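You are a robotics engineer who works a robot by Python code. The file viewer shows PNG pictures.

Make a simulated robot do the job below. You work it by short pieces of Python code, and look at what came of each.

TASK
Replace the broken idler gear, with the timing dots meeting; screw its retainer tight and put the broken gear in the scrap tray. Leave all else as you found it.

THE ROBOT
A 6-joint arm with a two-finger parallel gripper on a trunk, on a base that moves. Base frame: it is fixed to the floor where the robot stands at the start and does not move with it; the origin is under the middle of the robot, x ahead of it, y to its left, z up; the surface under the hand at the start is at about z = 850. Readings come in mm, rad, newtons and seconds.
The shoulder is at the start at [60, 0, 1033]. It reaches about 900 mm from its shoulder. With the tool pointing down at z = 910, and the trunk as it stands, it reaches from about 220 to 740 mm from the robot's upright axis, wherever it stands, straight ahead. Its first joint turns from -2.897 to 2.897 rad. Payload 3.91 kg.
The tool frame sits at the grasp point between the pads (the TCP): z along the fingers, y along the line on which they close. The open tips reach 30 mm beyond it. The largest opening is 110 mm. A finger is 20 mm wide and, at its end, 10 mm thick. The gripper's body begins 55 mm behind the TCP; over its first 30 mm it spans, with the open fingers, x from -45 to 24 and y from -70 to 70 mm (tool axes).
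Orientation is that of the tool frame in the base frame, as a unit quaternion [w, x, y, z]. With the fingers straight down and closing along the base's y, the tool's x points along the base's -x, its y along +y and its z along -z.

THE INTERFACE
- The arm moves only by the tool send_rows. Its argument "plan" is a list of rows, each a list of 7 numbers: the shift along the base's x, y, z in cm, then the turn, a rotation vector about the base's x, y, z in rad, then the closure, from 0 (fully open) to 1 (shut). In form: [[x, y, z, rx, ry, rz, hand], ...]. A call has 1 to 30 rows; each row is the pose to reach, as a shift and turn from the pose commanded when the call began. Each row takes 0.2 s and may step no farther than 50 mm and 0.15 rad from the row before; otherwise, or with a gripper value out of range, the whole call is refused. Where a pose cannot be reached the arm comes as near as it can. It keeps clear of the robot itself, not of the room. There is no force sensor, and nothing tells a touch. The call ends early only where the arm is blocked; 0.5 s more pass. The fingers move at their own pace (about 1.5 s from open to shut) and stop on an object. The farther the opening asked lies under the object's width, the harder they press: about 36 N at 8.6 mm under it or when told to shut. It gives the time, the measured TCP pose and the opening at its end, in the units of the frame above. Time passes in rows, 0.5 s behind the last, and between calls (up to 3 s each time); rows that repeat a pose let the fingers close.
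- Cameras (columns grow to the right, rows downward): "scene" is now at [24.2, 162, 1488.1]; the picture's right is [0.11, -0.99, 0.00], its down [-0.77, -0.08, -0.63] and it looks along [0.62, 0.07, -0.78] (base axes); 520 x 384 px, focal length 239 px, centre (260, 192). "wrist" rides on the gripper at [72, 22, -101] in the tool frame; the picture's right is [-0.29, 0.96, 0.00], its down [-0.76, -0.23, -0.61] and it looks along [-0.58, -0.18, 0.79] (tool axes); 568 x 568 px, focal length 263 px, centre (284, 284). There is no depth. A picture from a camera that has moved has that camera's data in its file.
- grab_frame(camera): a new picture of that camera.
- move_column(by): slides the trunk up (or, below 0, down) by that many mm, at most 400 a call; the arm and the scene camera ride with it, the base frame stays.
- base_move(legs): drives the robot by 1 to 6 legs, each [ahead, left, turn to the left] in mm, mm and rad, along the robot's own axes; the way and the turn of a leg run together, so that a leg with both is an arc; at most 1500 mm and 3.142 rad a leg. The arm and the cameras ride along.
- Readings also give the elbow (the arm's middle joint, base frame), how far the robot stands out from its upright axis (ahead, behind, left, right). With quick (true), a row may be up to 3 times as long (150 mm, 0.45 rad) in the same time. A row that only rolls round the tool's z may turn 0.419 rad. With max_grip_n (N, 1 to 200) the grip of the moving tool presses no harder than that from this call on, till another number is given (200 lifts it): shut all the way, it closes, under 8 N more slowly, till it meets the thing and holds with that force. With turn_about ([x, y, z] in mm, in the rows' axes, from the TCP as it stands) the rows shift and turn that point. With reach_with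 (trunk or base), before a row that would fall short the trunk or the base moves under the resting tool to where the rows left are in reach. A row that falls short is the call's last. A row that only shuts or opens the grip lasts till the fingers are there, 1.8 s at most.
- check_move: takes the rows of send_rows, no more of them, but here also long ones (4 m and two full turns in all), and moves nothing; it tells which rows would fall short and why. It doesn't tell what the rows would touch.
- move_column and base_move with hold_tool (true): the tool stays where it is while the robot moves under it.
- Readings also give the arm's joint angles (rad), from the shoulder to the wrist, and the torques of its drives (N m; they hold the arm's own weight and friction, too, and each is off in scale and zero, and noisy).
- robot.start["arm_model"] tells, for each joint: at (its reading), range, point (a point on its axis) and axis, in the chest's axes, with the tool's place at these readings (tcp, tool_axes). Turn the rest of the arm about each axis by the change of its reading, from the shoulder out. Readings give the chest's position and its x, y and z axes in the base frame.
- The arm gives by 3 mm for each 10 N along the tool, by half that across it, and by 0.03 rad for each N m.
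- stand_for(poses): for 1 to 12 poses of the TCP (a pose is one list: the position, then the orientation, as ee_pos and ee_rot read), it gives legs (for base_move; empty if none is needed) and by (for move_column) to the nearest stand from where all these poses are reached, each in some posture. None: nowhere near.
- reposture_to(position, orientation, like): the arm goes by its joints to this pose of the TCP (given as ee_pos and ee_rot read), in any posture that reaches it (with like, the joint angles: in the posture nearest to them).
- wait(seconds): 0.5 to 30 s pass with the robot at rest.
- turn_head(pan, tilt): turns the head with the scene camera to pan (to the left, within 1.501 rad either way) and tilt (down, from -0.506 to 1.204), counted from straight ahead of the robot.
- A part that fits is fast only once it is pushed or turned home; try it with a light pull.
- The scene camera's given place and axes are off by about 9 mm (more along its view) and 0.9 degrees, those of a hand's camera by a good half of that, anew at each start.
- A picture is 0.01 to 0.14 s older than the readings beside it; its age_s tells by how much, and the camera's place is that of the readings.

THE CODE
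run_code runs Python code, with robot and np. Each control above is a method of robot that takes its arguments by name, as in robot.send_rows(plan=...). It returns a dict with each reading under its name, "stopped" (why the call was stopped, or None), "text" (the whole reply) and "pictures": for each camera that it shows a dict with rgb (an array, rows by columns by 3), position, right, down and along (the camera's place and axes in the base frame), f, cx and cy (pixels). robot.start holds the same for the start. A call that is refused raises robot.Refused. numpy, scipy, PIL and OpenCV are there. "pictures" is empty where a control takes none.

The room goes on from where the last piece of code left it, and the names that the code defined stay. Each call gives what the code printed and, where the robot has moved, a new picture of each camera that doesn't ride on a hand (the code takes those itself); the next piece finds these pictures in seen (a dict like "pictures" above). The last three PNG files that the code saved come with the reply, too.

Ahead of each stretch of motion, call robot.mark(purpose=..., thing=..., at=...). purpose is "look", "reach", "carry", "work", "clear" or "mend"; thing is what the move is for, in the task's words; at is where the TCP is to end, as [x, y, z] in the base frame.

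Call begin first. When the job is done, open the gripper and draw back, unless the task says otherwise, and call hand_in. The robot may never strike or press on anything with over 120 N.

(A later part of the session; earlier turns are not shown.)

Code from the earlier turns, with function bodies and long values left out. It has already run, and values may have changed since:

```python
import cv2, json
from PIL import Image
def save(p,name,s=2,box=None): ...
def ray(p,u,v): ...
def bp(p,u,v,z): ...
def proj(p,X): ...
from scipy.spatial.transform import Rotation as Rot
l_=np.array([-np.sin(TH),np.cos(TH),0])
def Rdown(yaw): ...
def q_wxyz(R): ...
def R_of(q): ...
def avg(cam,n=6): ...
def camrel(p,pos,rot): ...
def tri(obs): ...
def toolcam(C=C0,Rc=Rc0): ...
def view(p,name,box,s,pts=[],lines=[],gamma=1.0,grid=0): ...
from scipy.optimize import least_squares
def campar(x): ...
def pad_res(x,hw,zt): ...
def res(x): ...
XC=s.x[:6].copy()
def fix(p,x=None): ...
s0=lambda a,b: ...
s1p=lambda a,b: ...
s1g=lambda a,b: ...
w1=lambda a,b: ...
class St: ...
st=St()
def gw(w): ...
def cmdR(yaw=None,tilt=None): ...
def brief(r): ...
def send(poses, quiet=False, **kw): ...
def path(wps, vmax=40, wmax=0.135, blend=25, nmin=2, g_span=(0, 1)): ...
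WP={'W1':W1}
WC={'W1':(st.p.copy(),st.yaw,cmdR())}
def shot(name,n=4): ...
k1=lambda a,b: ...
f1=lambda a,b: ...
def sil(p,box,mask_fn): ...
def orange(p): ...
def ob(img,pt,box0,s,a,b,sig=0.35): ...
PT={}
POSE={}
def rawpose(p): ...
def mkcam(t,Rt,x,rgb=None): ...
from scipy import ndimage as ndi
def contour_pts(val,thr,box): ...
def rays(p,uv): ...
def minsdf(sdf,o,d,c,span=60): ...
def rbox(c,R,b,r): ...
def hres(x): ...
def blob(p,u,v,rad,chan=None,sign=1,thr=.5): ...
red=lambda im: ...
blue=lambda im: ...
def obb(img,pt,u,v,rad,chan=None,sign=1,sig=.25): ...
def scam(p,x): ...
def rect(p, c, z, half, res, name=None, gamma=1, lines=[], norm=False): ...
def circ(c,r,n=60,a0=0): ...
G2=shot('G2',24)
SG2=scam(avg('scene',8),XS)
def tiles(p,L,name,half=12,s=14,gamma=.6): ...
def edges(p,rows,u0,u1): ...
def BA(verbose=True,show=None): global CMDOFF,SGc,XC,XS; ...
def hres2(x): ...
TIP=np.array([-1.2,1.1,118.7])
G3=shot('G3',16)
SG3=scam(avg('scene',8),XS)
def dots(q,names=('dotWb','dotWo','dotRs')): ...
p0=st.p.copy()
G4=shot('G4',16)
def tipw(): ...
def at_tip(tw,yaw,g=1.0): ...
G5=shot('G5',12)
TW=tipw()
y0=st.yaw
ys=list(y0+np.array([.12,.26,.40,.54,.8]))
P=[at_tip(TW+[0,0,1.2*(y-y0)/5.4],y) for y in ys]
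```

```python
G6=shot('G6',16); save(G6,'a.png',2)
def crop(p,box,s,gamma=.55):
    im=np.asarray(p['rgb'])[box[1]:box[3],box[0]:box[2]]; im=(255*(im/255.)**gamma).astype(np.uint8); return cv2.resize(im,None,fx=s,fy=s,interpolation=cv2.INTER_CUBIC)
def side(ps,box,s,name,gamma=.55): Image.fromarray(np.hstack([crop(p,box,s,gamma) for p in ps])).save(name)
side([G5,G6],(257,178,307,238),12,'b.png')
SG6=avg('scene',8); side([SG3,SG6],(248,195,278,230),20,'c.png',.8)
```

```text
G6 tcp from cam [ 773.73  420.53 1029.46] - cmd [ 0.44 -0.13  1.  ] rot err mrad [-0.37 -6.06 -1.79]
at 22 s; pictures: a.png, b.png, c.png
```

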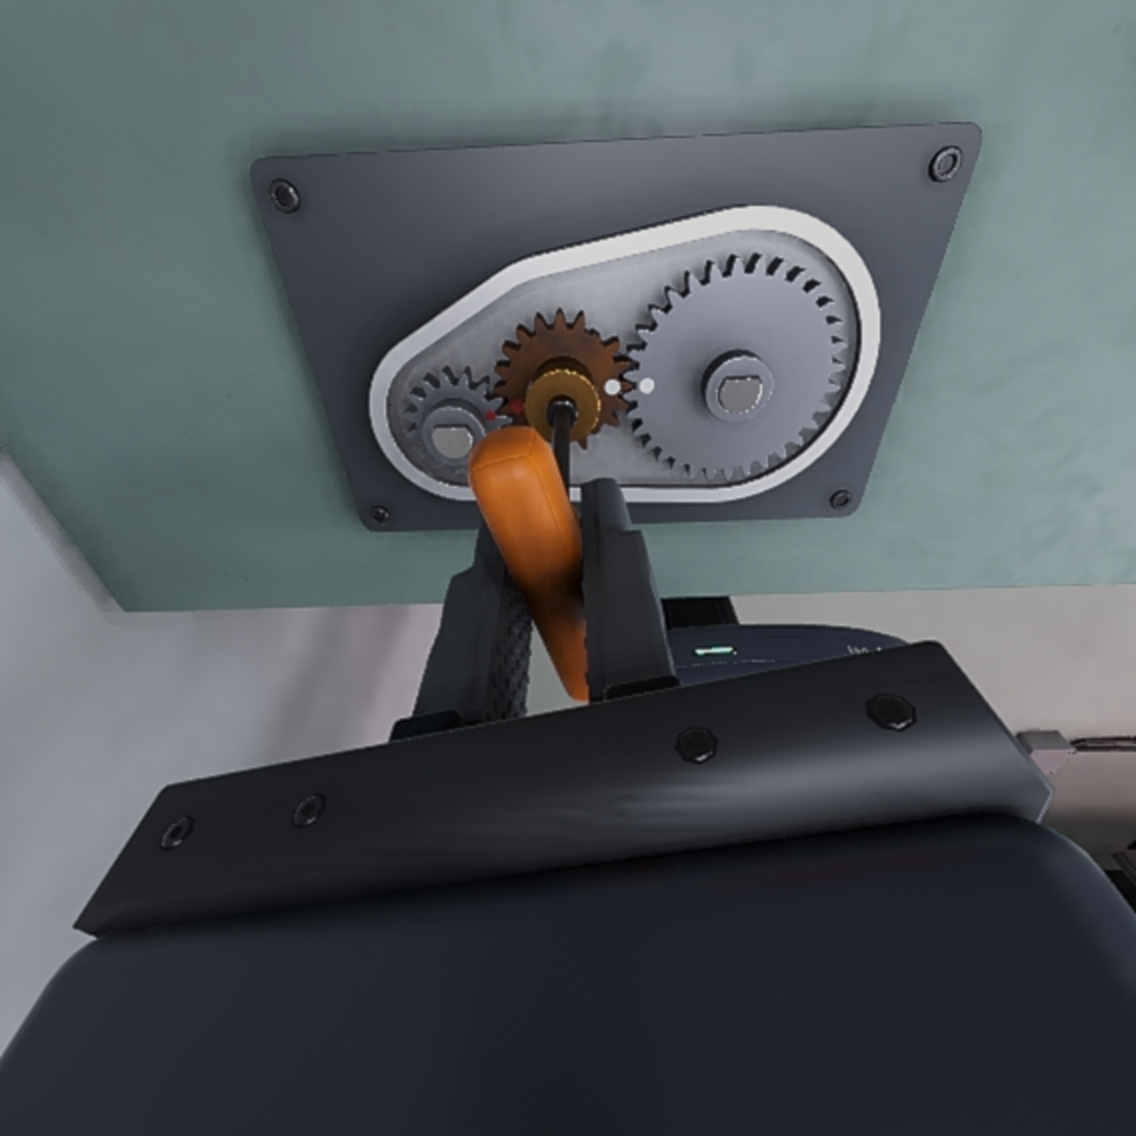

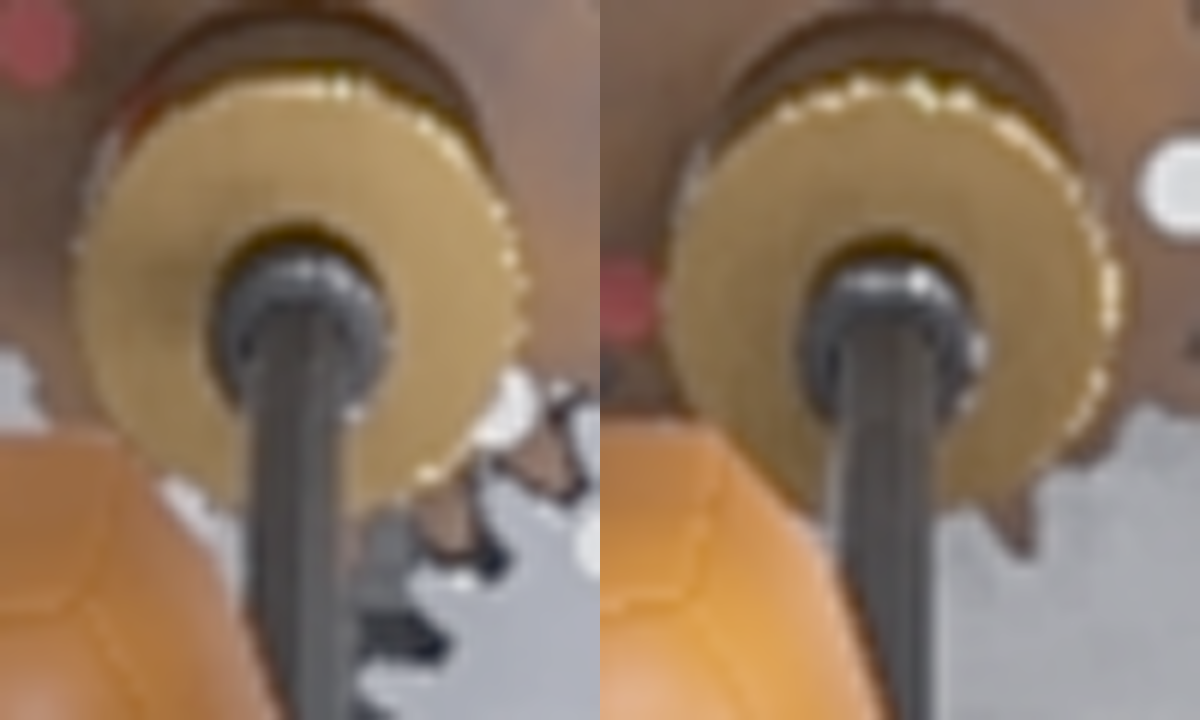

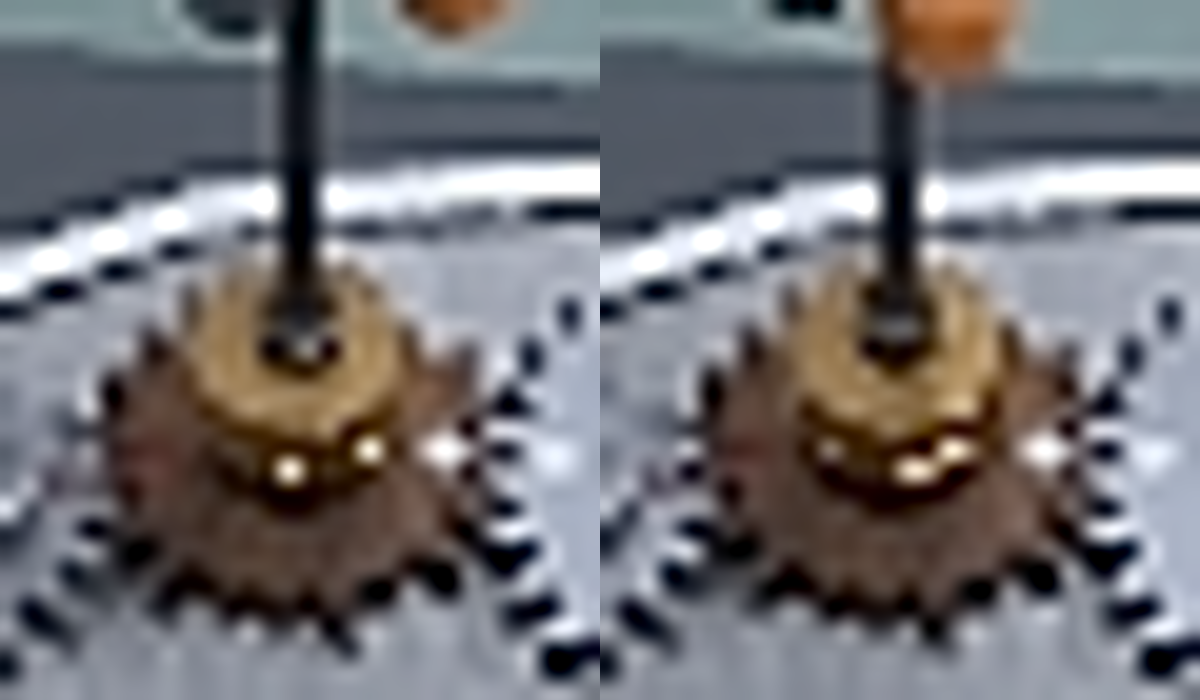

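```python
def rollrows(y0,y1,step=.40,first=None):
    n=int(np.ceil(abs(y1-y0)/step+.6)); w=np.ones(n); w[0]=.7; w[-1]=.7
    return list(y0+(y1-y0)*np.cumsum(w)/w.sum())
TW=tipw(); print(TW); y0=st.yaw
P=[at_tip(TW+[0,0,4],y0-.03),at_tip(TW+[0,0,9.5],y0-.08)]
P+=[at_tip(TW+[0,0,10],y) for y in rollrows(y0-.08,y0-5.236-.1)]
r=send(P); G7=shot('G7',16); side([G2,G7],(257,173,307,233),12,'b.png')
SG7=avg('scene',8); side([SG2,SG7],(248,195,278,230),20,'c.png',.8)
```

```text
[772.07 419.58 909.76]
t 25.4 stopped None pos [771.6, 420.2, 1037.2] cmd [ 771.91  421.2  1038.46] yaw -2.216 w 17.4
  q [-0.524, 0.365, 0.0, 1.545, 0.0, 1.227, 2.449] tau [-0.19, -14.08, 0.36, -6.63, 0.17, 0.09, 0.09] chest z 1032.7
G7 tcp from cam [ 772.96  421.09 1038.69] - cmd [ 1.04 -0.11  0.23] rot err mrad [ 0.23 -5.02  0.55]
at 25 s; pictures: scene, b.png, c.png
```

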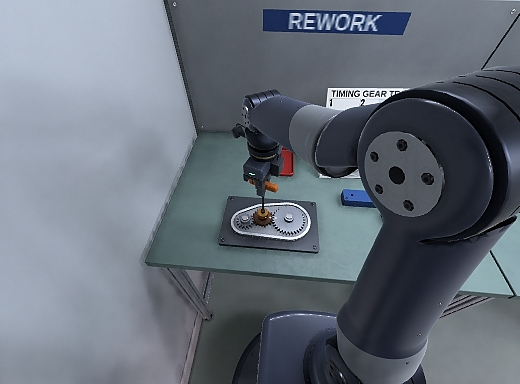

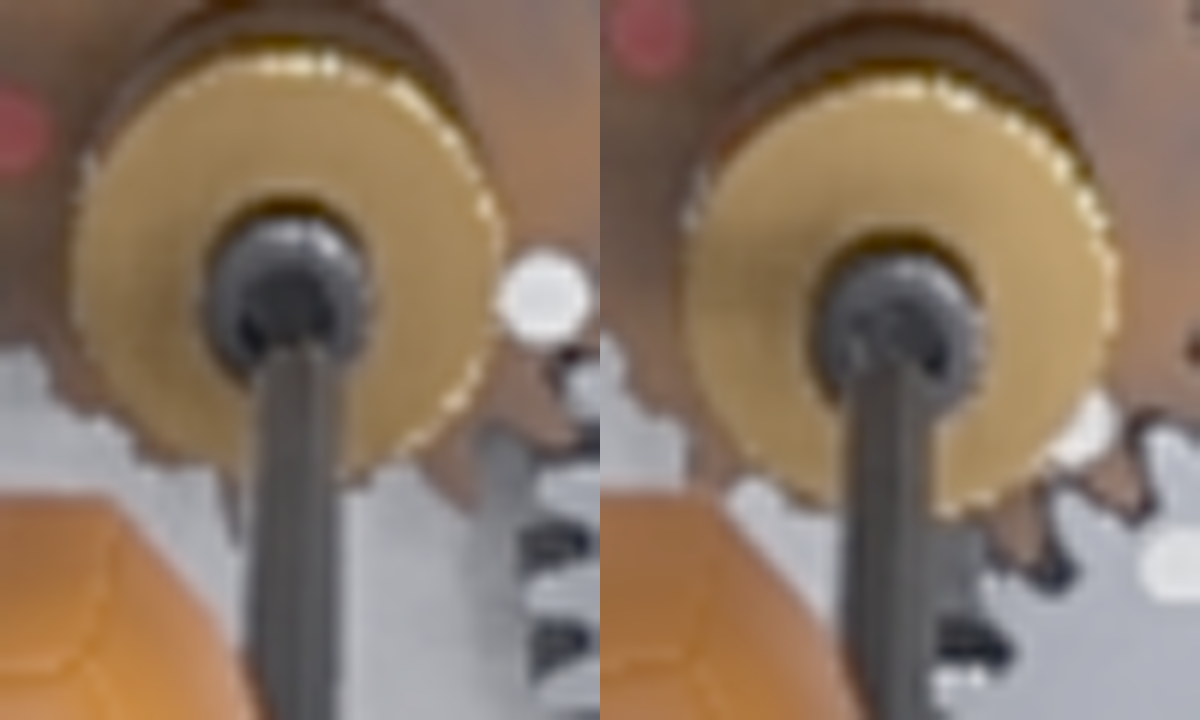

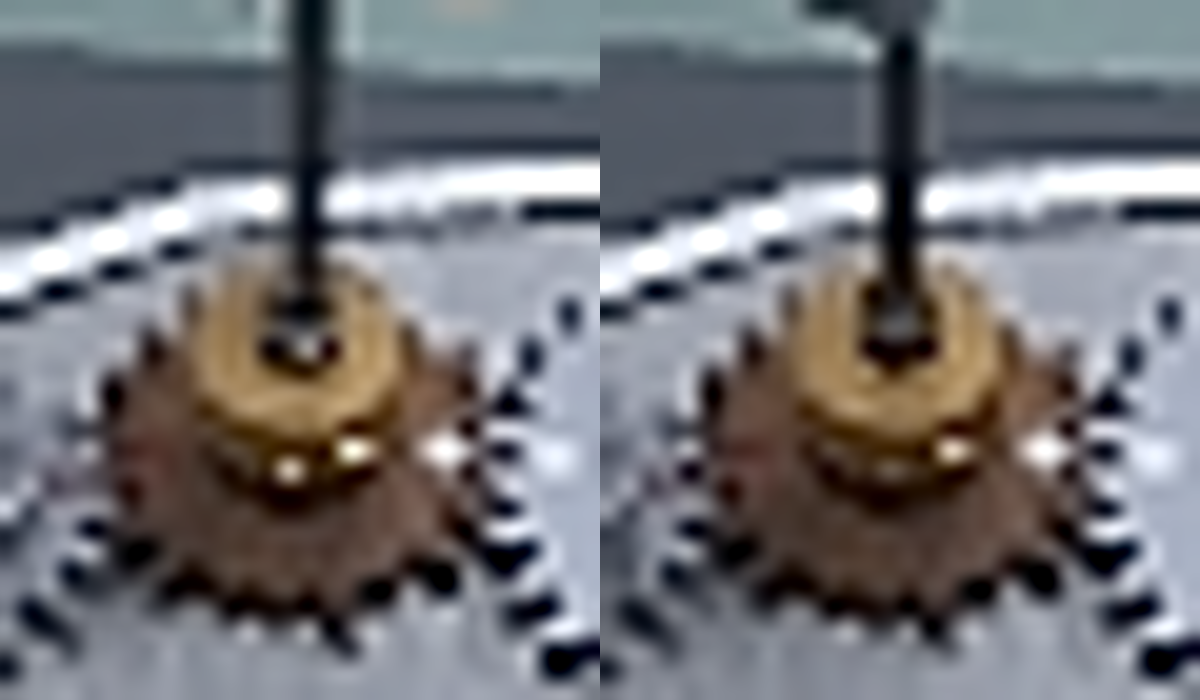

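```python
G7=shot('G7',30)
def zoom(ps,box,s,name,lo=0,hi=90,gamma=.8,pts=None):
    out=[]
    for k,p in enumerate(ps):
        im=np.asarray(p['rgb'])[box[1]:box[3],box[0]:box[2]].astype(float); im=(255*np.clip((im-lo)/(hi-lo),0,1)**gamma).astype(np.uint8)
        im=np.ascontiguousarray(cv2.resize(im,None,fx=s,fy=s,interpolation=cv2.INTER_CUBIC))
        if pts is not None:
            for q in pts[k]: cv2.drawMarker(im,(int((q[0]-box[0])*s),int((q[1]-box[1])*s)),(0,255,0),cv2.MARKER_CROSS,13,1)
        out.append(im)
    Image.fromarray(np.hstack(out)).save(name)
zoom([G2,G4,G7],(272,188,292,216),24,'a.png')
zoom([G2,G7],(228,208,308,360),7,'b.png',hi=200)
```

```text
G7 tcp from cam [ 772.96  421.09 1038.69] - cmd [ 1.04 -0.11  0.23] rot err mrad [ 0.23 -5.02  0.55]
at 25 s; pictures: a.png, b.png
```

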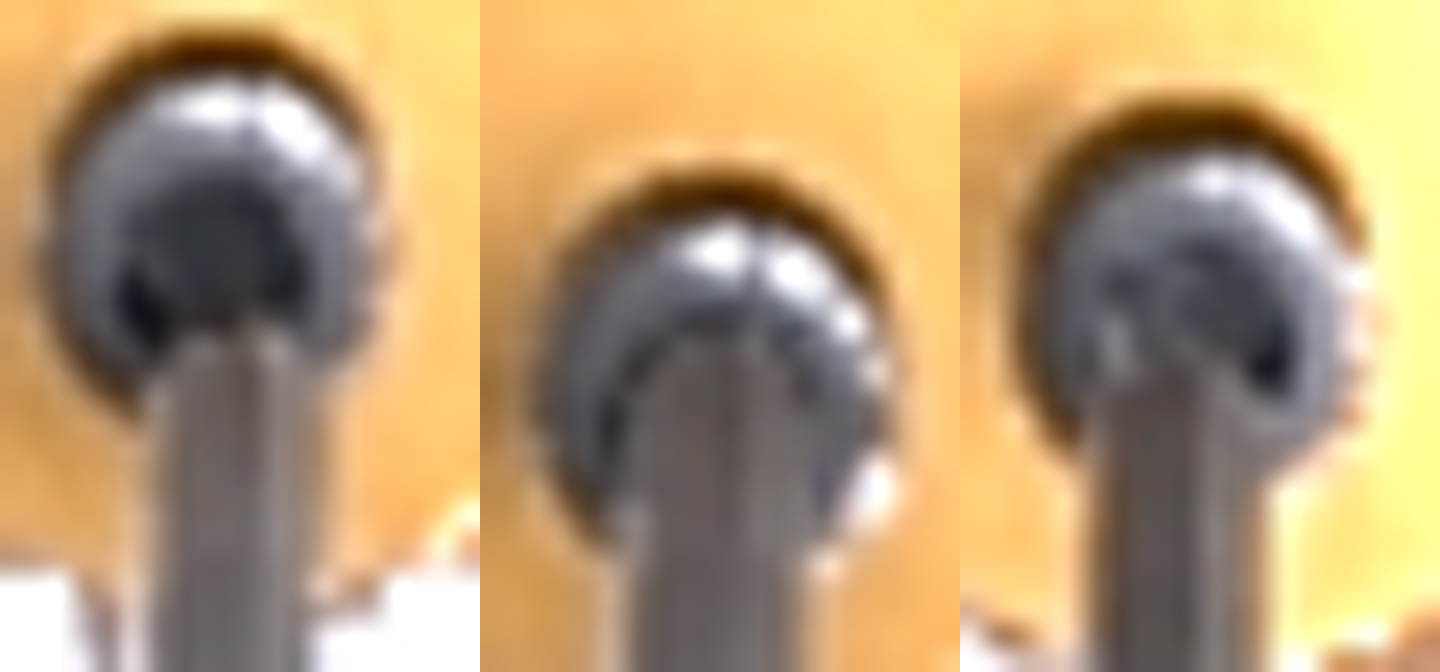

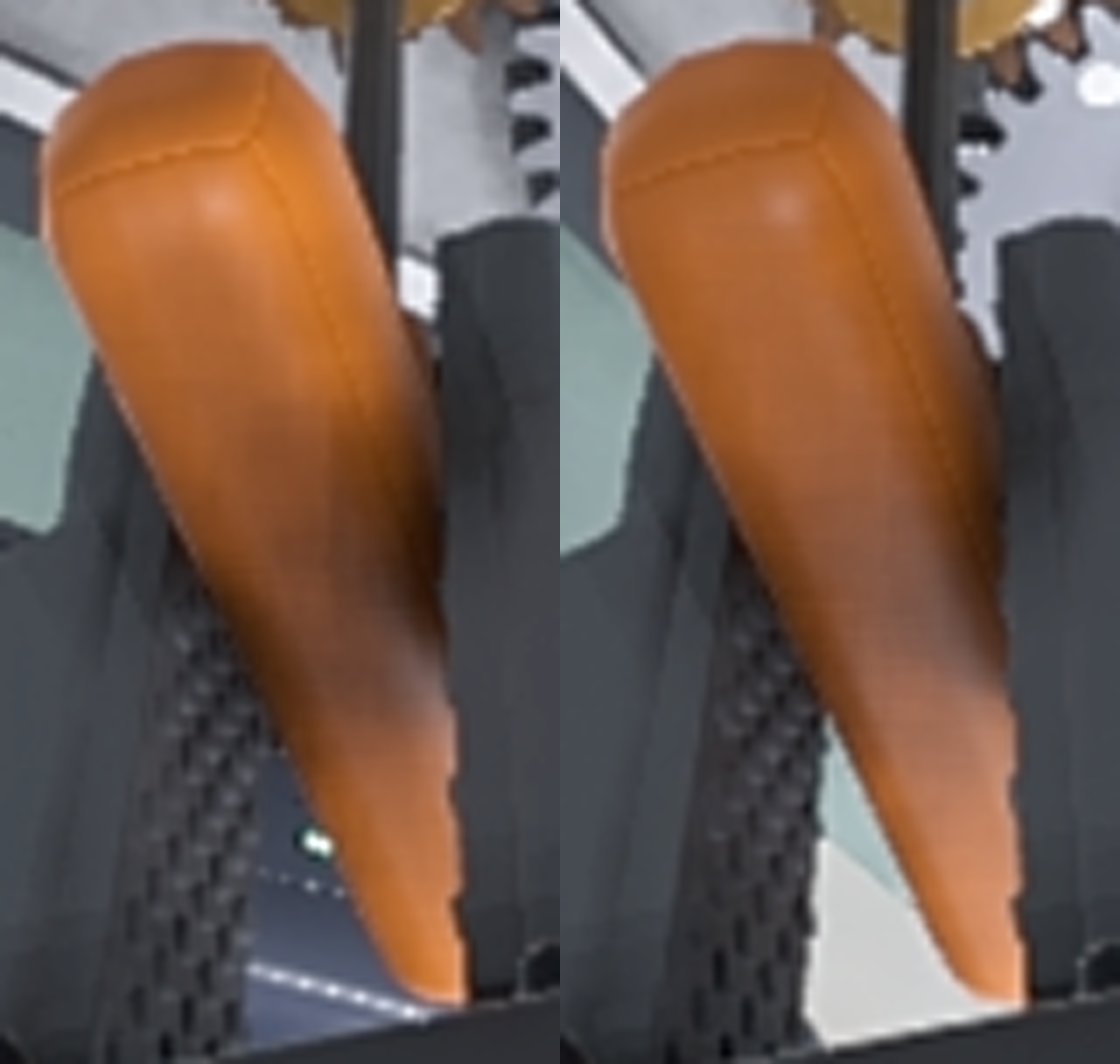

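```python
T=campar(XC)
TIP=bp(T,281.3,205.4,118.7); sk=bp(T,281.9,201.4,118.7+4.9); print(TIP,sk)
TW=tipw()+cmdR().apply((sk-TIP)*[1,1,0]); print(TW)
y0=st.yaw; zin=1028.6-118.7
def tw(z): return np.r_[TW[:2],z]
P=[at_tip(tw(zin+5.5),y0),at_tip(tw(zin+1.5),y0+.02),at_tip(tw(zin-.3),y0+.10),at_tip(tw(zin-.3),y0+.22)]
r=send(P); G8=shot('G8',10); zoom([G5,G8],(268,188,296,220),20,'a.png',hi=140)
```

```text
[ -1.77   0.19 118.7 ] [ -0.35   1.12 123.6 ]
[772.6  420.25 919.76]
t 26.6 stopped None pos [773.4, 422.9, 1029.9] cmd [ 773.16  421.94 1028.3 ] yaw -1.996 w 17.4
  q [-0.529, 0.38, 0.0, 1.552, -0.005, 1.206, 2.236] tau [0.33, -13.55, 0.37, -5.12, 0.74, 0.02, 0.05] chest z 1032.7
G8 tcp from cam [ 773.89  422.08 1028.27] - cmd [ 0.73  0.14 -0.03] rot err mrad [-3.51 -4.63  0.11]
at 27 s; pictures: scene, a.png
```

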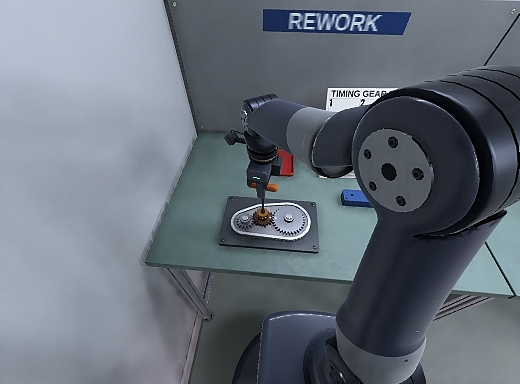

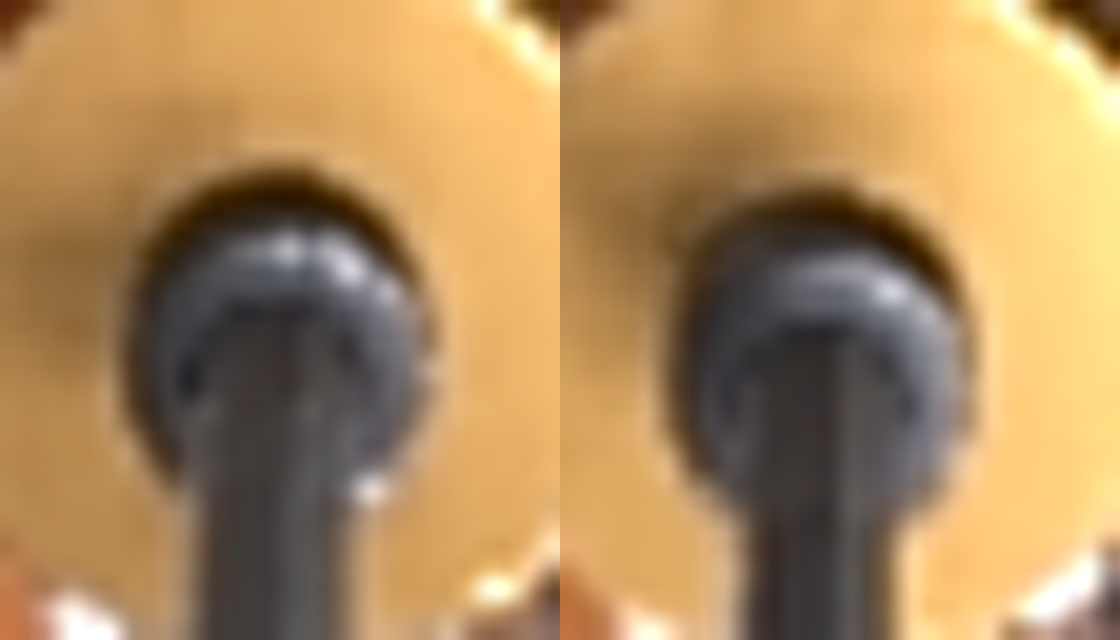

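```python
TW=np.array([772.2,419.7,tipw()[2]]); y0=st.yaw
ys=rollrows(y0,3.12,.39)
r=send([at_tip(TW+[0,0,1.4*(y-y0)/5.1],y) for y in ys]); G9=shot('G9',20)
zoom([G6,G9],(257,178,307,230),12,'a.png',hi=160)
SG9=avg('scene',8); side([SG3,SG6,SG9],(250,198,276,228),18,'c.png',.8)
print(dots(G6,('dotWb','dotWo')),dots(G9,('dotWb','dotWo')))
```

```text
t 30.1 stopped None pos [774.6, 420.5, 1030.3] cmd [ 773.97  419.85 1029.7 ] yaw 3.12 w 17.4
  q [-0.52, 0.382, 0.0, 1.546, 0.002, 1.211, -2.897] tau [0.65, -13.27, 0.25, -5.47, -0.13, 0.27, 0.01] chest z 1032.7
G9 tcp from cam [ 775.19  419.09 1030.51] - cmd [ 1.22 -0.76  0.81] rot err mrad [-0.09 -1.17  4.79]
{'dotWb': array([323.48, 192.86,   7.57]), 'dotWo': array([306.3 , 193.56,   7.93])} {'dotWb': array([323.25, 192.81,   7.56]), 'dotWo': array([305.98, 193.44,   7.85])}
at 30 s; pictures: scene, a.png, c.png
```

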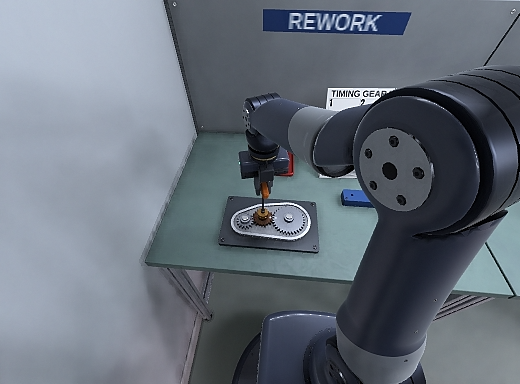

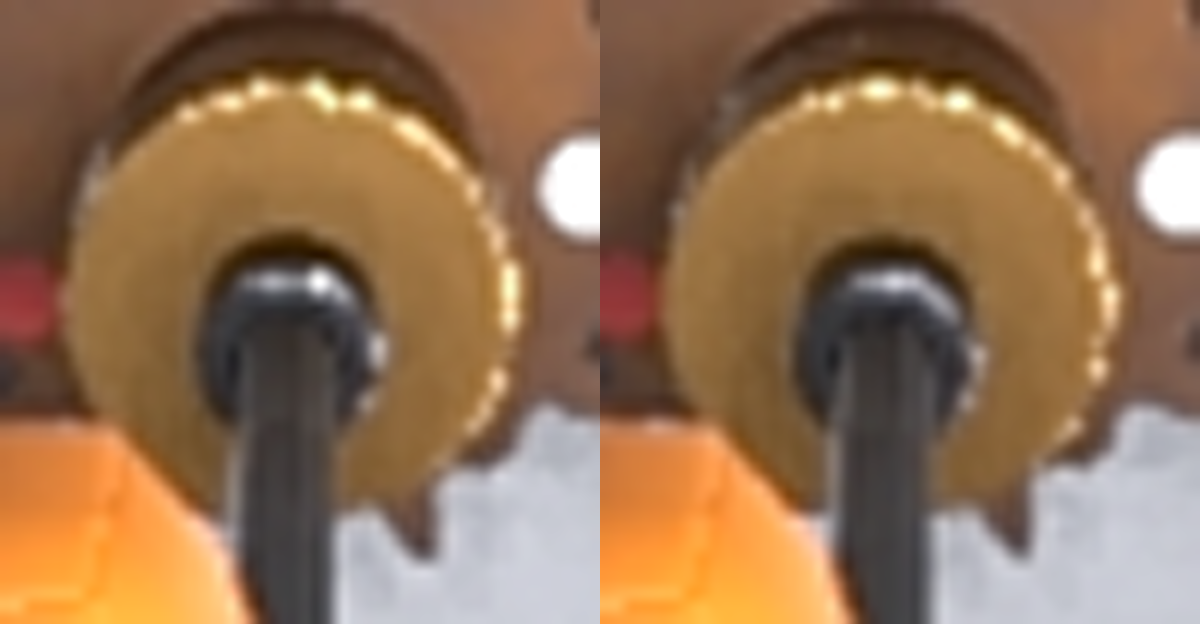

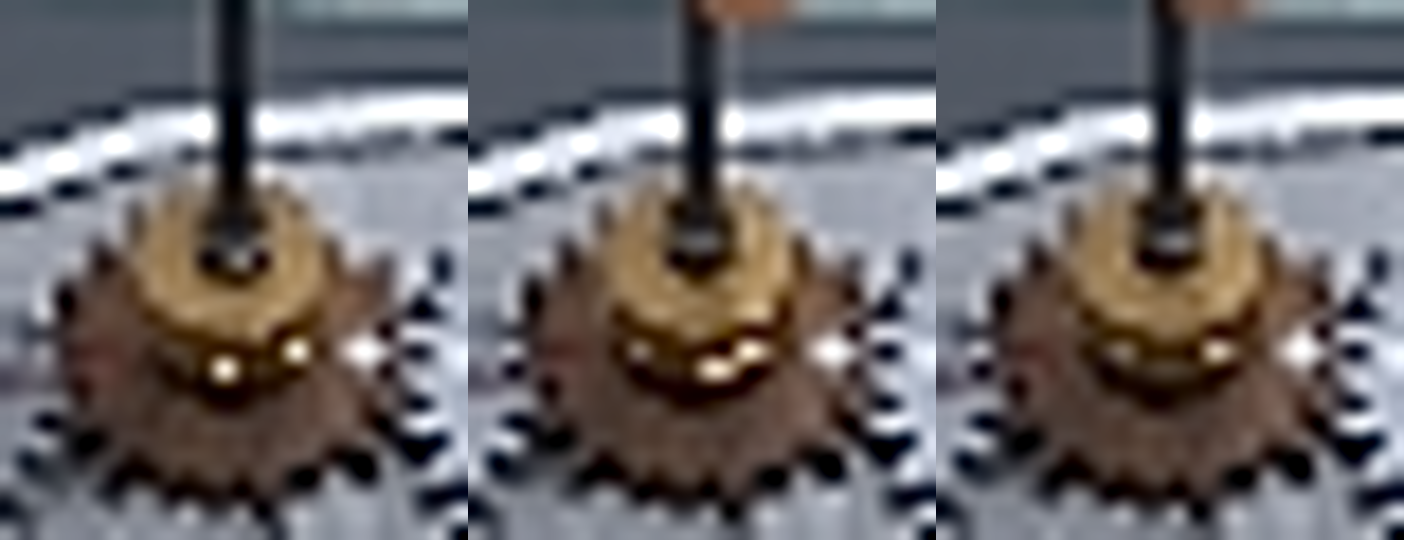

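```python
def radial_edge(val,c,angs,r0,r1,sign,mode='half'):
    rs=np.arange(r0,r1,.1); out=[]
    for a in angs:
        u=c[0]+rs*np.cos(a); v=c[1]+rs*np.sin(a)
        pr=ndi.map_coordinates(val,[v-.5,u-.5],order=3,prefilter=True)
        g=ndi.gaussian_filter1d(pr,4,order=1)*sign; k=np.argmax(g[3:-3])+3
        lo=max(k-10,0); hi=min(k+11,len(rs)); w=np.clip(g[lo:hi]-.4*g[k],0,None); rr=(w*rs[lo:hi]).sum()/max(w.sum(),1e-9)
        out.append((c[0]+rr*np.cos(a),c[1]+rr*np.sin(a)))
    return np.array(out)
def headrise(p,c):
    im=p['rgb'].astype(float); Rch=im[...,0]
    e=radial_edge(Rch,c,np.radians(np.arange(-125,-54,5)),5.5,11.5,+1)     # head's near (lower) edge
    es=radial_edge(Rch,c,np.radians(np.r_[-20:21:5,160:201:5]),5,10.5,+1)
    cc=np.array(c)-[0,2.5]
    f=radial_edge(Rch,cc,np.radians(np.arange(-125,-54,2.5)),17,21.5,-1)   # retainer's near edge
    fs=radial_edge(Rch,cc,np.radians(np.r_[-20:21:4,160:201:4]),16.5,22,-1)
    def top(e,r,cu): return np.mean(e[:,1]+np.sqrt(r*r-(e[:,0]-cu)**2)-r)
    cu=es[:,0].mean(); 
    return cu,top(e,7.2,cu),top(f,18.7,cu),top(e,7.2,cu)-top(f,18.7,cu)
for n,p,c in [('G2',G2,(280.9,198.0)),('G3',G3,(281.7,203.5)),('G4',G4,(281.8,204)),('G5',G5,(282,205.8)),('G6',G6,(281,206.3)),('G7',G7,(281.7,200.8)),('G8',G8,(281.2,207)),('G9',G9,(280.8,206.5))]:
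    print(n,np.array(headrise(p,c)))
zoom([G5,G6,G9],(269,192,293,216),20,'a.png',hi=140)
```

```text
G2 [280.76 189.12 177.45  11.67]
G3 [281.16 194.42 182.51  11.91]
G4 [281.46 195.   182.89  12.11]
G5 [281.93 196.43 184.46  11.97]
G6 [280.72 197.34 184.77  12.57]
G7 [281.22 191.93 179.84  12.09]
G8 [281.14 197.3  185.18  12.12]
G9 [280.56 197.57 184.76  12.8 ]
at 30 s; pictures: a.png
```

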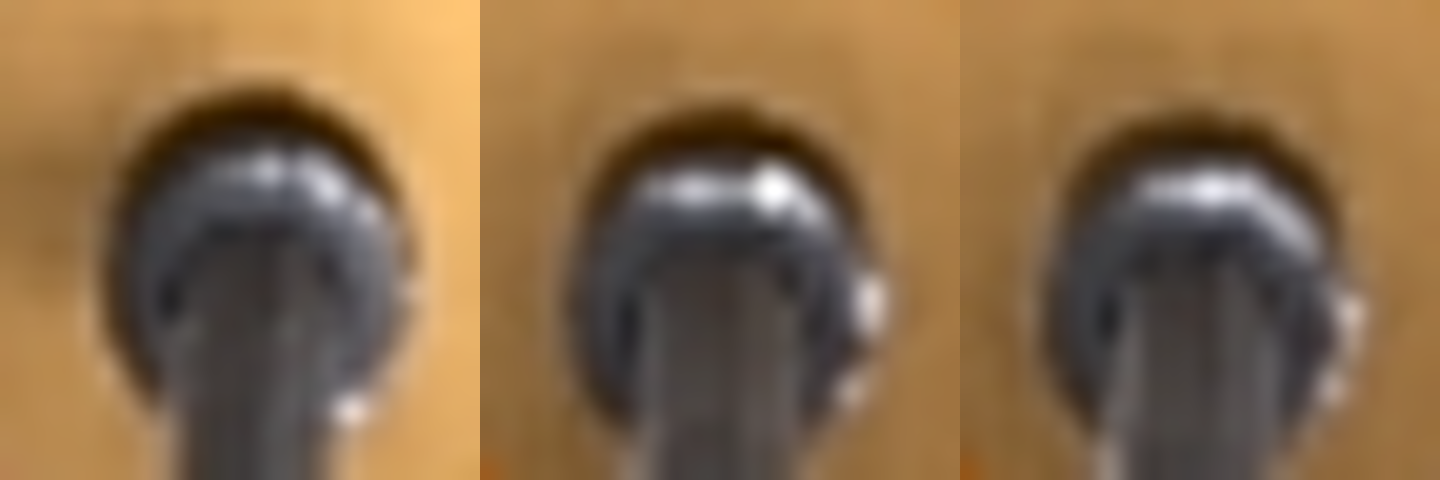

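```python
A=tri([s0(613,55),s1p(100,25)])[0]; 
k1p,k2p,k3p=POSE['K1'],POSE['K2'],POSE['K3']
P1,e=tri([(k1p,1045/2,271/2),(k2p,916/2,153/2),(k3p,1037/2,123/2)]); print(P1,e)
P2,e=tri([(k1p,877/2,478/2),(k2p,887/2,428/2),(k3p,961/2,471/2)]); print(P2,e)
P3,e=tri([(k1p,985/2,213/2),(k2p,818/2,128/2),(k3p,888/2,98/2)]); print(P3,e)
P4,e=tri([(k1p,988/2,620/2),(k2p,1113/2,545/2)]); print(P4,e)
Q=np.array([P1,P2,P3,P4]); c=Q.mean(0); nn=np.linalg.svd(Q-c)[2][2]; 
ex=np.cross([0,0,1],nn); ex/=np.linalg.norm(ex); ex*=np.sign(ex@-l_); ey=np.cross(nn,ex); ey*=np.sign(ey[2]); print(nn,ex,ey)
def rectplane(p,c,w,h,res):
    a=np.arange(-w,w,res); b=np.arange(h,-h,-res); A_,B_=np.meshgrid(a,b)
    uv=proj(p,c+A_[...,None]*ex+B_[...,None]*ey)-.5
    return cv2.remap(np.asarray(p['rgb']),uv[...,0].astype(np.float32),uv[...,1].astype(np.float32),cv2.INTER_CUBIC)
g=lambda im:(255*(im/255.)**.7).astype(np.uint8)
Image.fromarray(g(np.hstack([rectplane(k3p,P1-12*ey,25,35,.1),rectplane(k3p,P2+8*ey,25,35,.1),rectplane(k1p,P4-5*ey,20,35,.1)]))).save('a.png')
```

```text
[944.17 116.98 914.3 ] [array([0.1, 0.5]), array([-0.3, -0.4]), array([-0.1,  0. ])]
[914.62  19.94 896.11] [array([-0.4, -0.2]), array([-0.3, -0.3]), array([1.2, 0.4])]
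[931.31 135.35 886.25] [array([-0.1,  0. ]), array([-0.2, -0. ]), array([ 0.3, -0.1])]
[947.01 -22.36 965.37] [array([0.7, 0.9]), array([-1.5, -0.9])]
[-0.85  0.17  0.5 ] [-0.19 -0.98  0.  ] [ 0.49 -0.1   0.87]
at 30 s; pictures: a.png
```

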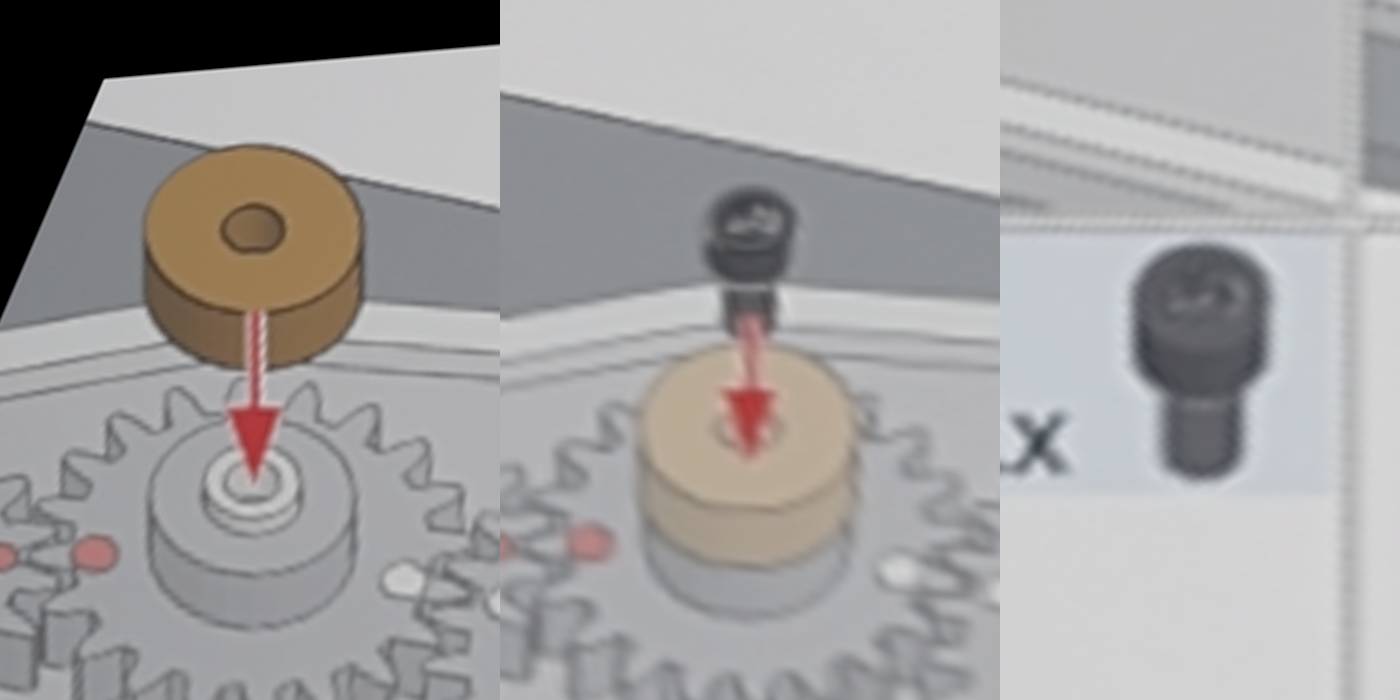

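```python
def rewind_and_seat(TW,ynew,lift=9.0,rise=0.0,sgn=+1):
    y0=st.yaw
    P=[at_tip(TW+[0,0,4],y0-sgn*.03),at_tip(TW+[0,0,lift-.5],y0-sgn*.08)]
    P+=[at_tip(TW+[0,0,lift],y) for y in rollrows(y0-sgn*.08,ynew)]
    P+=[at_tip(TW+[0,0,5],ynew),at_tip(TW+[0,0,1.2],ynew+sgn*.02),at_tip(TW+[0,0,-.3+rise],ynew+sgn*.10),at_tip(TW+[0,0,-.3+rise],ynew+sgn*.22)]
    return P
TW=np.array([772.2,419.7,tipw()[2]])
r=send(rewind_and_seat(TW,3.12-5.336)); G10=shot('G10',12); zoom([G8,G10],(257,178,307,230),12,'a.png',hi=160)
print(np.array(headrise(G10,(281.2,207))))
```

```text
t 34.4 stopped None pos [772.1, 420.3, 1031.1] cmd [ 772.76  421.39 1029.4 ] yaw -1.996 w 17.4
  q [-0.518, 0.374, 0.0, 1.56, 0.007, 1.199, 2.218] tau [1.26, -11.7, 0.17, -3.54, -0.23, 1.01, 0.12] chest z 1032.7
G10 tcp from cam [ 773.38  420.18 1030.98] - cmd [ 0.62 -1.21  1.57] rot err mrad [ 8.03 -7.67  1.46]
[281.18 197.27 184.7   12.57]
at 34 s; pictures: scene, a.png
```

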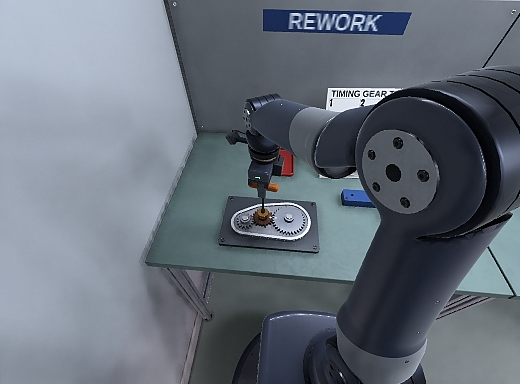

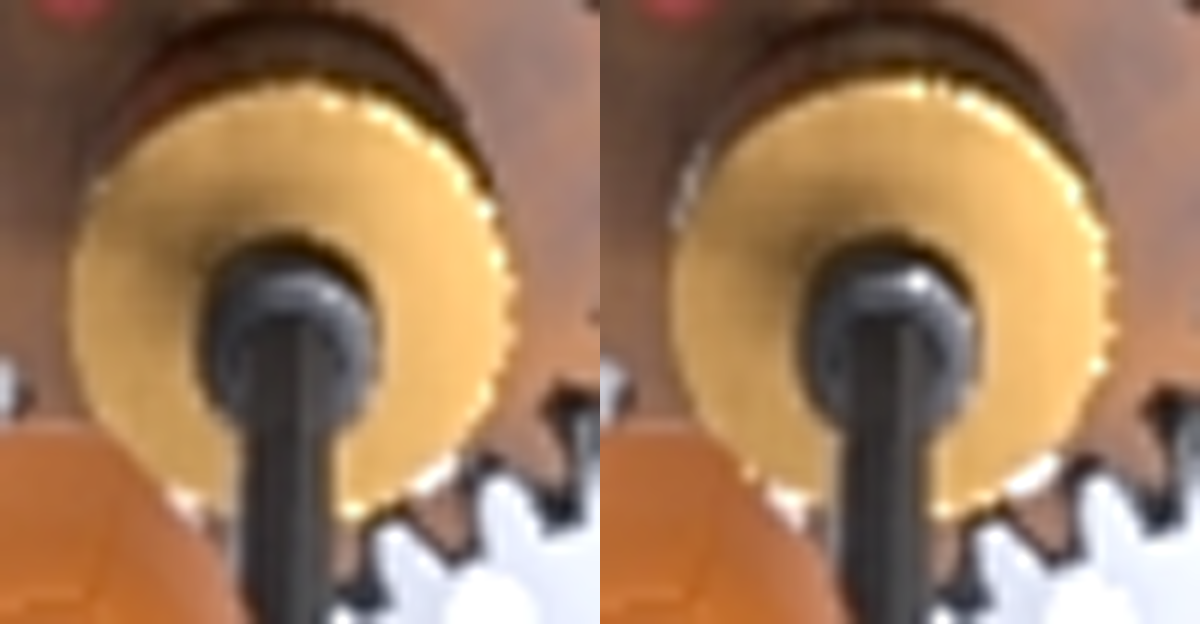

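```python
def stroke(y1,dz,pre=0.0,step=.39):
    y0=st.yaw; z0=tipw()[2]
    return [at_tip(np.r_[TW[:2],z0+pre*min(1,abs(y-y0)/.8)+dz*(y-y0)/(y1-y0)],y) for y in rollrows(y0,y1,step)]
r=send(stroke(3.12,1.05,.7)); G11=shot('G11',20)
zoom([G9,G11],(257,178,307,230),12,'a.png',hi=160)
print(np.array(headrise(G11,(280.8,206.5))),dots(G11,('dotWb','dotWo')))
```

```text
t 37.6 stopped None pos [772.6, 420.2, 1031.1] cmd [ 773.97  419.85 1031.15] yaw 3.12 w 17.4
  q [-0.52, 0.374, 0.0, 1.553, 0.002, 1.204, -2.901] tau [0.1, -14.65, 0.43, -5.68, 0.04, 0.33, 0.07] chest z 1032.7
G11 tcp from cam [ 774.52  418.51 1031.66] - cmd [ 0.55 -1.34  0.5 ] rot err mrad [ 4.02 -9.01  7.54]
[280.64 197.37 184.38  12.99] {'dotWb': array([323.17, 192.6 ,   7.45]), 'dotWo': array([305.99, 193.23,   7.88])}
at 38 s; pictures: scene, a.png
```

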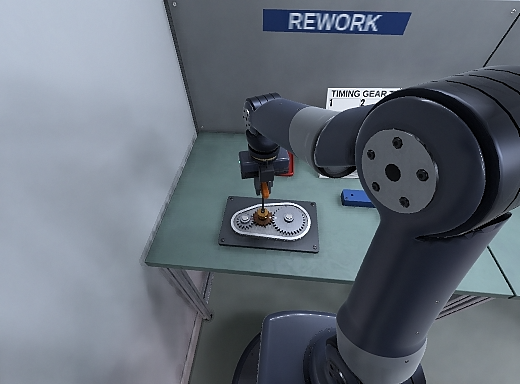

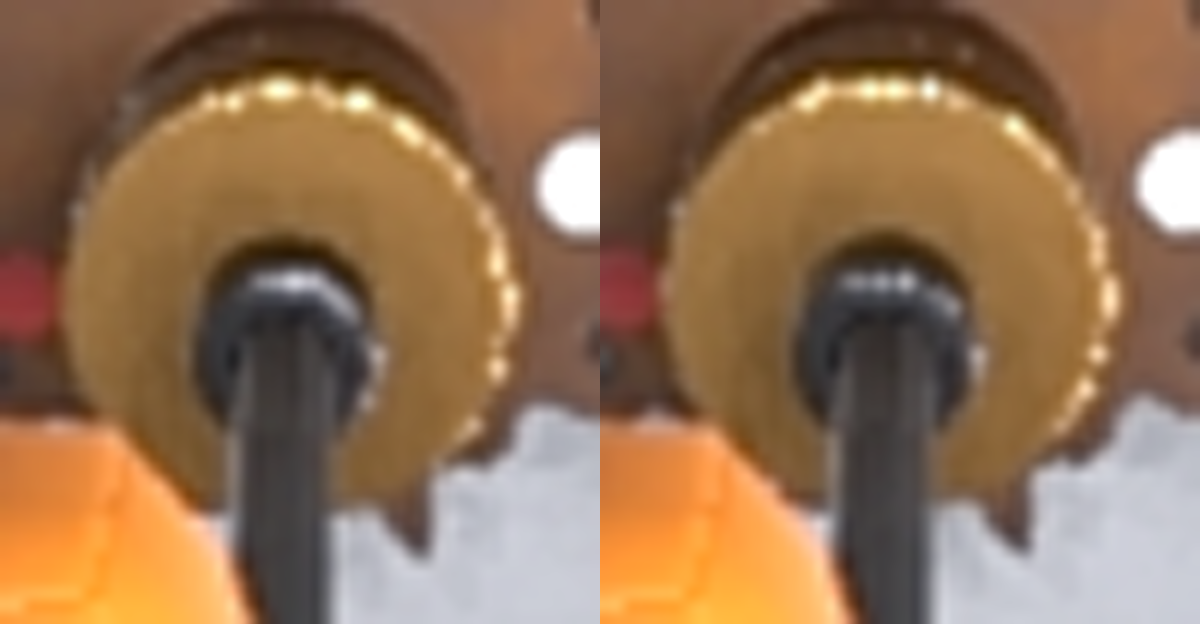

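```python
def shift(a,b,mask,ch=0):
    A=ndi.gaussian_filter(a['rgb'][...,ch].astype(float),.7); B=ndi.gaussian_filter(b['rgb'][...,ch].astype(float),.7); yy,xx=np.nonzero(mask)
    Bs=ndi.spline_filter(B)
    f=lambda x:ndi.map_coordinates(Bs,[yy+x[1],xx+x[0]],order=3,prefilter=False)*x[2]+x[3]-A[yy,xx]
    return least_squares(f,[0,0,1,0],loss='soft_l1',f_scale=3).x[:2]
YY,XX=np.mgrid[:568,:568]+.5
rr=np.hypot(XX-280.7,YY-204.6); 
m_head=(rr>5.6)&(rr<10)&(YY<202); m_far=(np.hypot(XX-280.7,YY-207.5)>5.5)&(np.hypot(XX-280.7,YY-207.5)<9.5)&(YY>209)&(abs(XX-281)>4.5)
r2=np.hypot(XX-281,YY-196); m_hub=(r2>15)&(r2<20)&(YY<181.5); m_gear=(r2>27)&(r2<42)&(YY<205)
for nm,a,b in (('6->9',G6,G9),('9->11',G9,G11)):
    print(nm,'head',shift(a,b,m_head),'far',shift(a,b,m_far),'hub',shift(a,b,m_hub),'gear',shift(a,b,m_gear))
SG11=avg('scene',12)
for nm,p in(('3',SG3),('6',SG6),('9',SG9),('11',SG11)): print(nm,p['rgb'][208:217,262:264,0].mean(1).round(0),p['rgb'][208:217,261,0],p['rgb'][208:217,264,0])
side([SG3,SG6,SG9,SG11],(254,203,272,223),19,'c.png',.8)
```

```text
6->9 head [-0.21  0.23] far [-0.22 -0.23] hub [ 0.01 -0.12] gear [-0.15 -0.18]
9->11 head [ 0.   -0.14] far [0.18 0.26] hub [ 0.  -0.4] gear [ 0.13 -0.22]
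3 [ 18.  23.  16.  44.  80.  36. 128. 128. 101.] [117  78  37  57   6  73 136 139  65] [111  75  37  99  13  88 129 147 138]
6 [ 24.  26.  21.  74.  14.  50. 118. 115. 108.] [130  26  40  58  10 125 129 132  70] [141  92  40  51  48 133 111 121  61]
9 [ 23.  26.  17.  86.  12.  72. 118. 130. 100.] [128  30  45  37  14 122 121 142  58] [144  33  50  79  46 140 106 124  74]
11 [ 22.  21.  30.  90.  14. 100. 128. 137. 106.] [107  32  48  23  14 134 119 134  68] [121  32  51  33  87 125 102 112 125]
at 38 s; pictures: c.png
```

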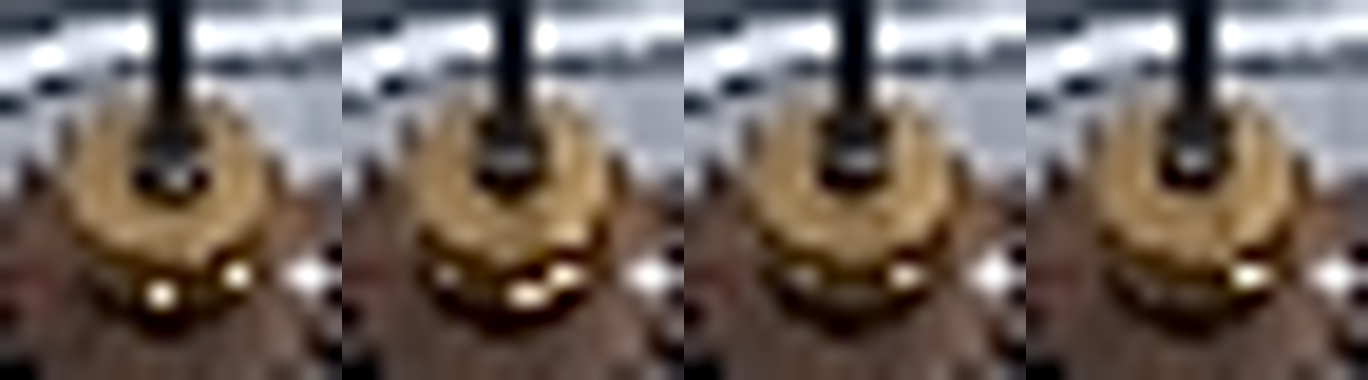

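```python
def track(ref,cur,X,rad=9,guess=None):
    # ref, cur: posed pictures; returns pixel of X in cur, by a horizontal patch warped from ref
    u0=proj(cur,X) if guess is None else np.array(guess,float)
    if not(rad+6<u0[0]<562-rad and rad+6<u0[1]<562-rad): return None
    g=np.arange(-rad,rad+1); U,V=np.meshgrid(g,g); m=np.hypot(U,V)<=rad; d=np.stack([U[m],V[m]],-1).astype(float)
    uc=proj(cur,X); o,dr=rays(cur,uc+d); Pw=o+dr*((X[2]-o[2])/dr[:,2])[:,None]; ur=proj(ref,Pw)
    A=ndi.gaussian_filter(ref['rgb'].astype(float).mean(2),.7); B=ndi.gaussian_filter(cur['rgb'].astype(float).mean(2),.7)
    t=ndi.map_coordinates(A,[ur[:,1]-.5,ur[:,0]-.5],order=1); t=(t-t.mean())/t.std()
    def f(x):
        b=ndi.map_coordinates(B,[x[1]+d[:,1]-.5,x[0]+d[:,0]-.5],order=1); return (b-b.mean())/(b.std()+1e-6)-t
    c=min(((np.mean(f(u0+[i,j])**2),i,j) for i in range(-4,5) for j in range(-4,5)))
    s=least_squares(f,u0+c[1:]+.13,diff_step=None,x_scale=1.0); return s.x,1-np.mean(s.fun**2)/2
def pnp(name,obs,sig=.3,sp=.8,sr=.003):
    t0,R0=rawpose(WP[name]); X=np.array([o[0] for o in obs]); uv=np.array([o[1] for o in obs])
    mk=lambda x:mkcam(t0+x[:3],cv2.Rodrigues(x[3:].copy())[0]@R0,XC,WP[name]['rgb'])
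    s=least_squares(lambda x:np.r_[np.ravel((proj(mk(x),X)-uv)/sig),x[:3]/sp,x[3:]/sr],np.zeros(6),x_scale=[1,1,1,.003,.003,.003],loss='soft_l1',f_scale=2)
    POSE[name]=mk(s.x); return POSE[name],np.abs(proj(POSE[name],X)-uv).max()
def locate(name,refname,keys=('plBL','plBR','plFL','plFR','dotWb','dotRs'),extra=[],quiet=False,sig=.2):
    cur=fix(WP[name]); ref=POSE[refname]; obs=[]
    for X in [PT[k] for k in keys]+list(extra):
        ur=proj(ref,X)
        if not(10<ur[0]<558 and 10<ur[1]<558): continue
        t=track(ref,cur,X)
        if t is not None and t[1]>.75: obs.append((X,t[0]))
    q,e=pnp(name,obs,sig)
    if not quiet: print(name,'n',len(obs),'maxres',round(e,2),'tcp',q['tcp'],'-cmd',q['tcp']-WC[name][0],'rot',(Rot.from_matrix(q['Rt'])*WC[name][2].inv()).as_rotvec()*1000)
    return q
XB=bp(POSE['G2'],351,227,897); XSm=bp(POSE['G2'],222,183,897)
for n,rf in [('G3','G2'),('G4','G3'),('G5','G4'),('G6','G4'),('G7','G5'),('G8','G5'),('G9','G6'),('G10','G8'),('G11','G6')]: locate(n,rf)
```

```text
G3 n 6 maxres 0.26 tcp [ 773.78  420.34 1032.52] -cmd [ 1.14 -0.47  0.26] rot [ 1.13 -1.78  3.84]
G4 n 6 maxres 0.16 tcp [ 773.42  420.72 1032.25] -cmd [ 0.78 -0.38  5.99] rot [-0.46 -7.56  3.41]
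G5 n 4 maxres 0.18 tcp [ 773.05  421.3  1028.38] -cmd [1.03 0.09 1.12] rot [-1.24 -5.82 -4.09]
G6 n 6 maxres 0.37 tcp [ 774.32  419.18 1029.45] -cmd [ 1.02 -1.47  0.99] rot [-0.42 -8.3  -1.26]
G7 n 4 maxres 0.09 tcp [ 772.51  420.65 1038.17] -cmd [ 0.59 -0.55 -0.28] rot [-1.03 -4.18  1.32]
G8 n 4 maxres 0.23 tcp [ 773.81  422.28 1029.24] -cmd [0.65 0.35 0.94] rot [-7.06 -3.99  0.32]
G9 n 6 maxres 0.17 tcp [ 775.28  418.85 1030.54] -cmd [ 1.31 -1.    0.83] rot [ 1.2  -3.4   2.88]
G10 n 5 maxres 0.55 tcp [ 773.83  420.99 1030.52] -cmd [ 1.07 -0.4   1.11] rot [ 4.68 -4.88  2.73]
G11 n 6 maxres 0.13 tcp [ 774.34  418.46 1031.67] -cmd [ 0.37 -1.39  0.52] rot [ 3.92 -9.31  5.8 ]
at 38 s; pictures: none, as the robot has not moved
```

```python
TW=np.array([772.1,419.8,tipw()[2]])
r=send(rewind_and_seat(TW,3.12-5.336,rise=-.6)); G12=shot('G12',8); locate('G12','G8');
```

```text
t 41.9 stopped None pos [772.0, 421.7, 1035.9] cmd [ 772.66  421.49 1030.25] yaw -1.996 w 17.4
  q [-0.525, 0.372, 0.0, 1.543, 0.002, 1.223, 2.229] tau [0.24, -6.23, 0.25, -1.85, 0.32, -0.21, 0.08] chest z 1033.6
G12 tcp from cam [ 772.6   421.77 1036.88] - cmd [-0.05  0.29  6.63] rot err mrad [ 1.69 -4.57 -1.41]
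G12 n 5 maxres 2.52 tcp [ 771.43  421.56 1036.2 ] -cmd [-1.23  0.07  5.95] rot [  2.47 -10.74   2.83]
at 42 s; pictures: scene
```

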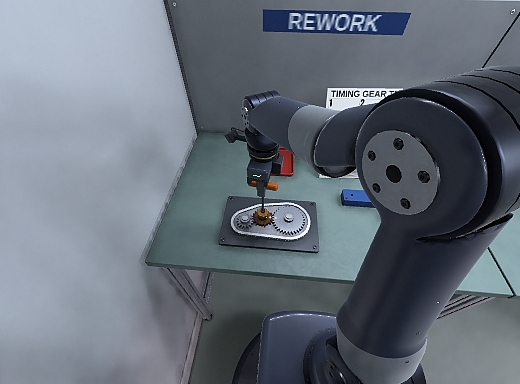

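```python
G12=shot('G12',24); zoom([G4,G10,G12],(269,190,293,218),20,'a.png',hi=130); zoom([G10,G12],(257,175,307,230),12,'b.png',hi=170)
```

```text
G12 tcp from cam [ 772.6   421.77 1036.88] - cmd [-0.05  0.29  6.63] rot err mrad [ 1.69 -4.57 -1.41]
at 42 s; pictures: a.png, b.png
```

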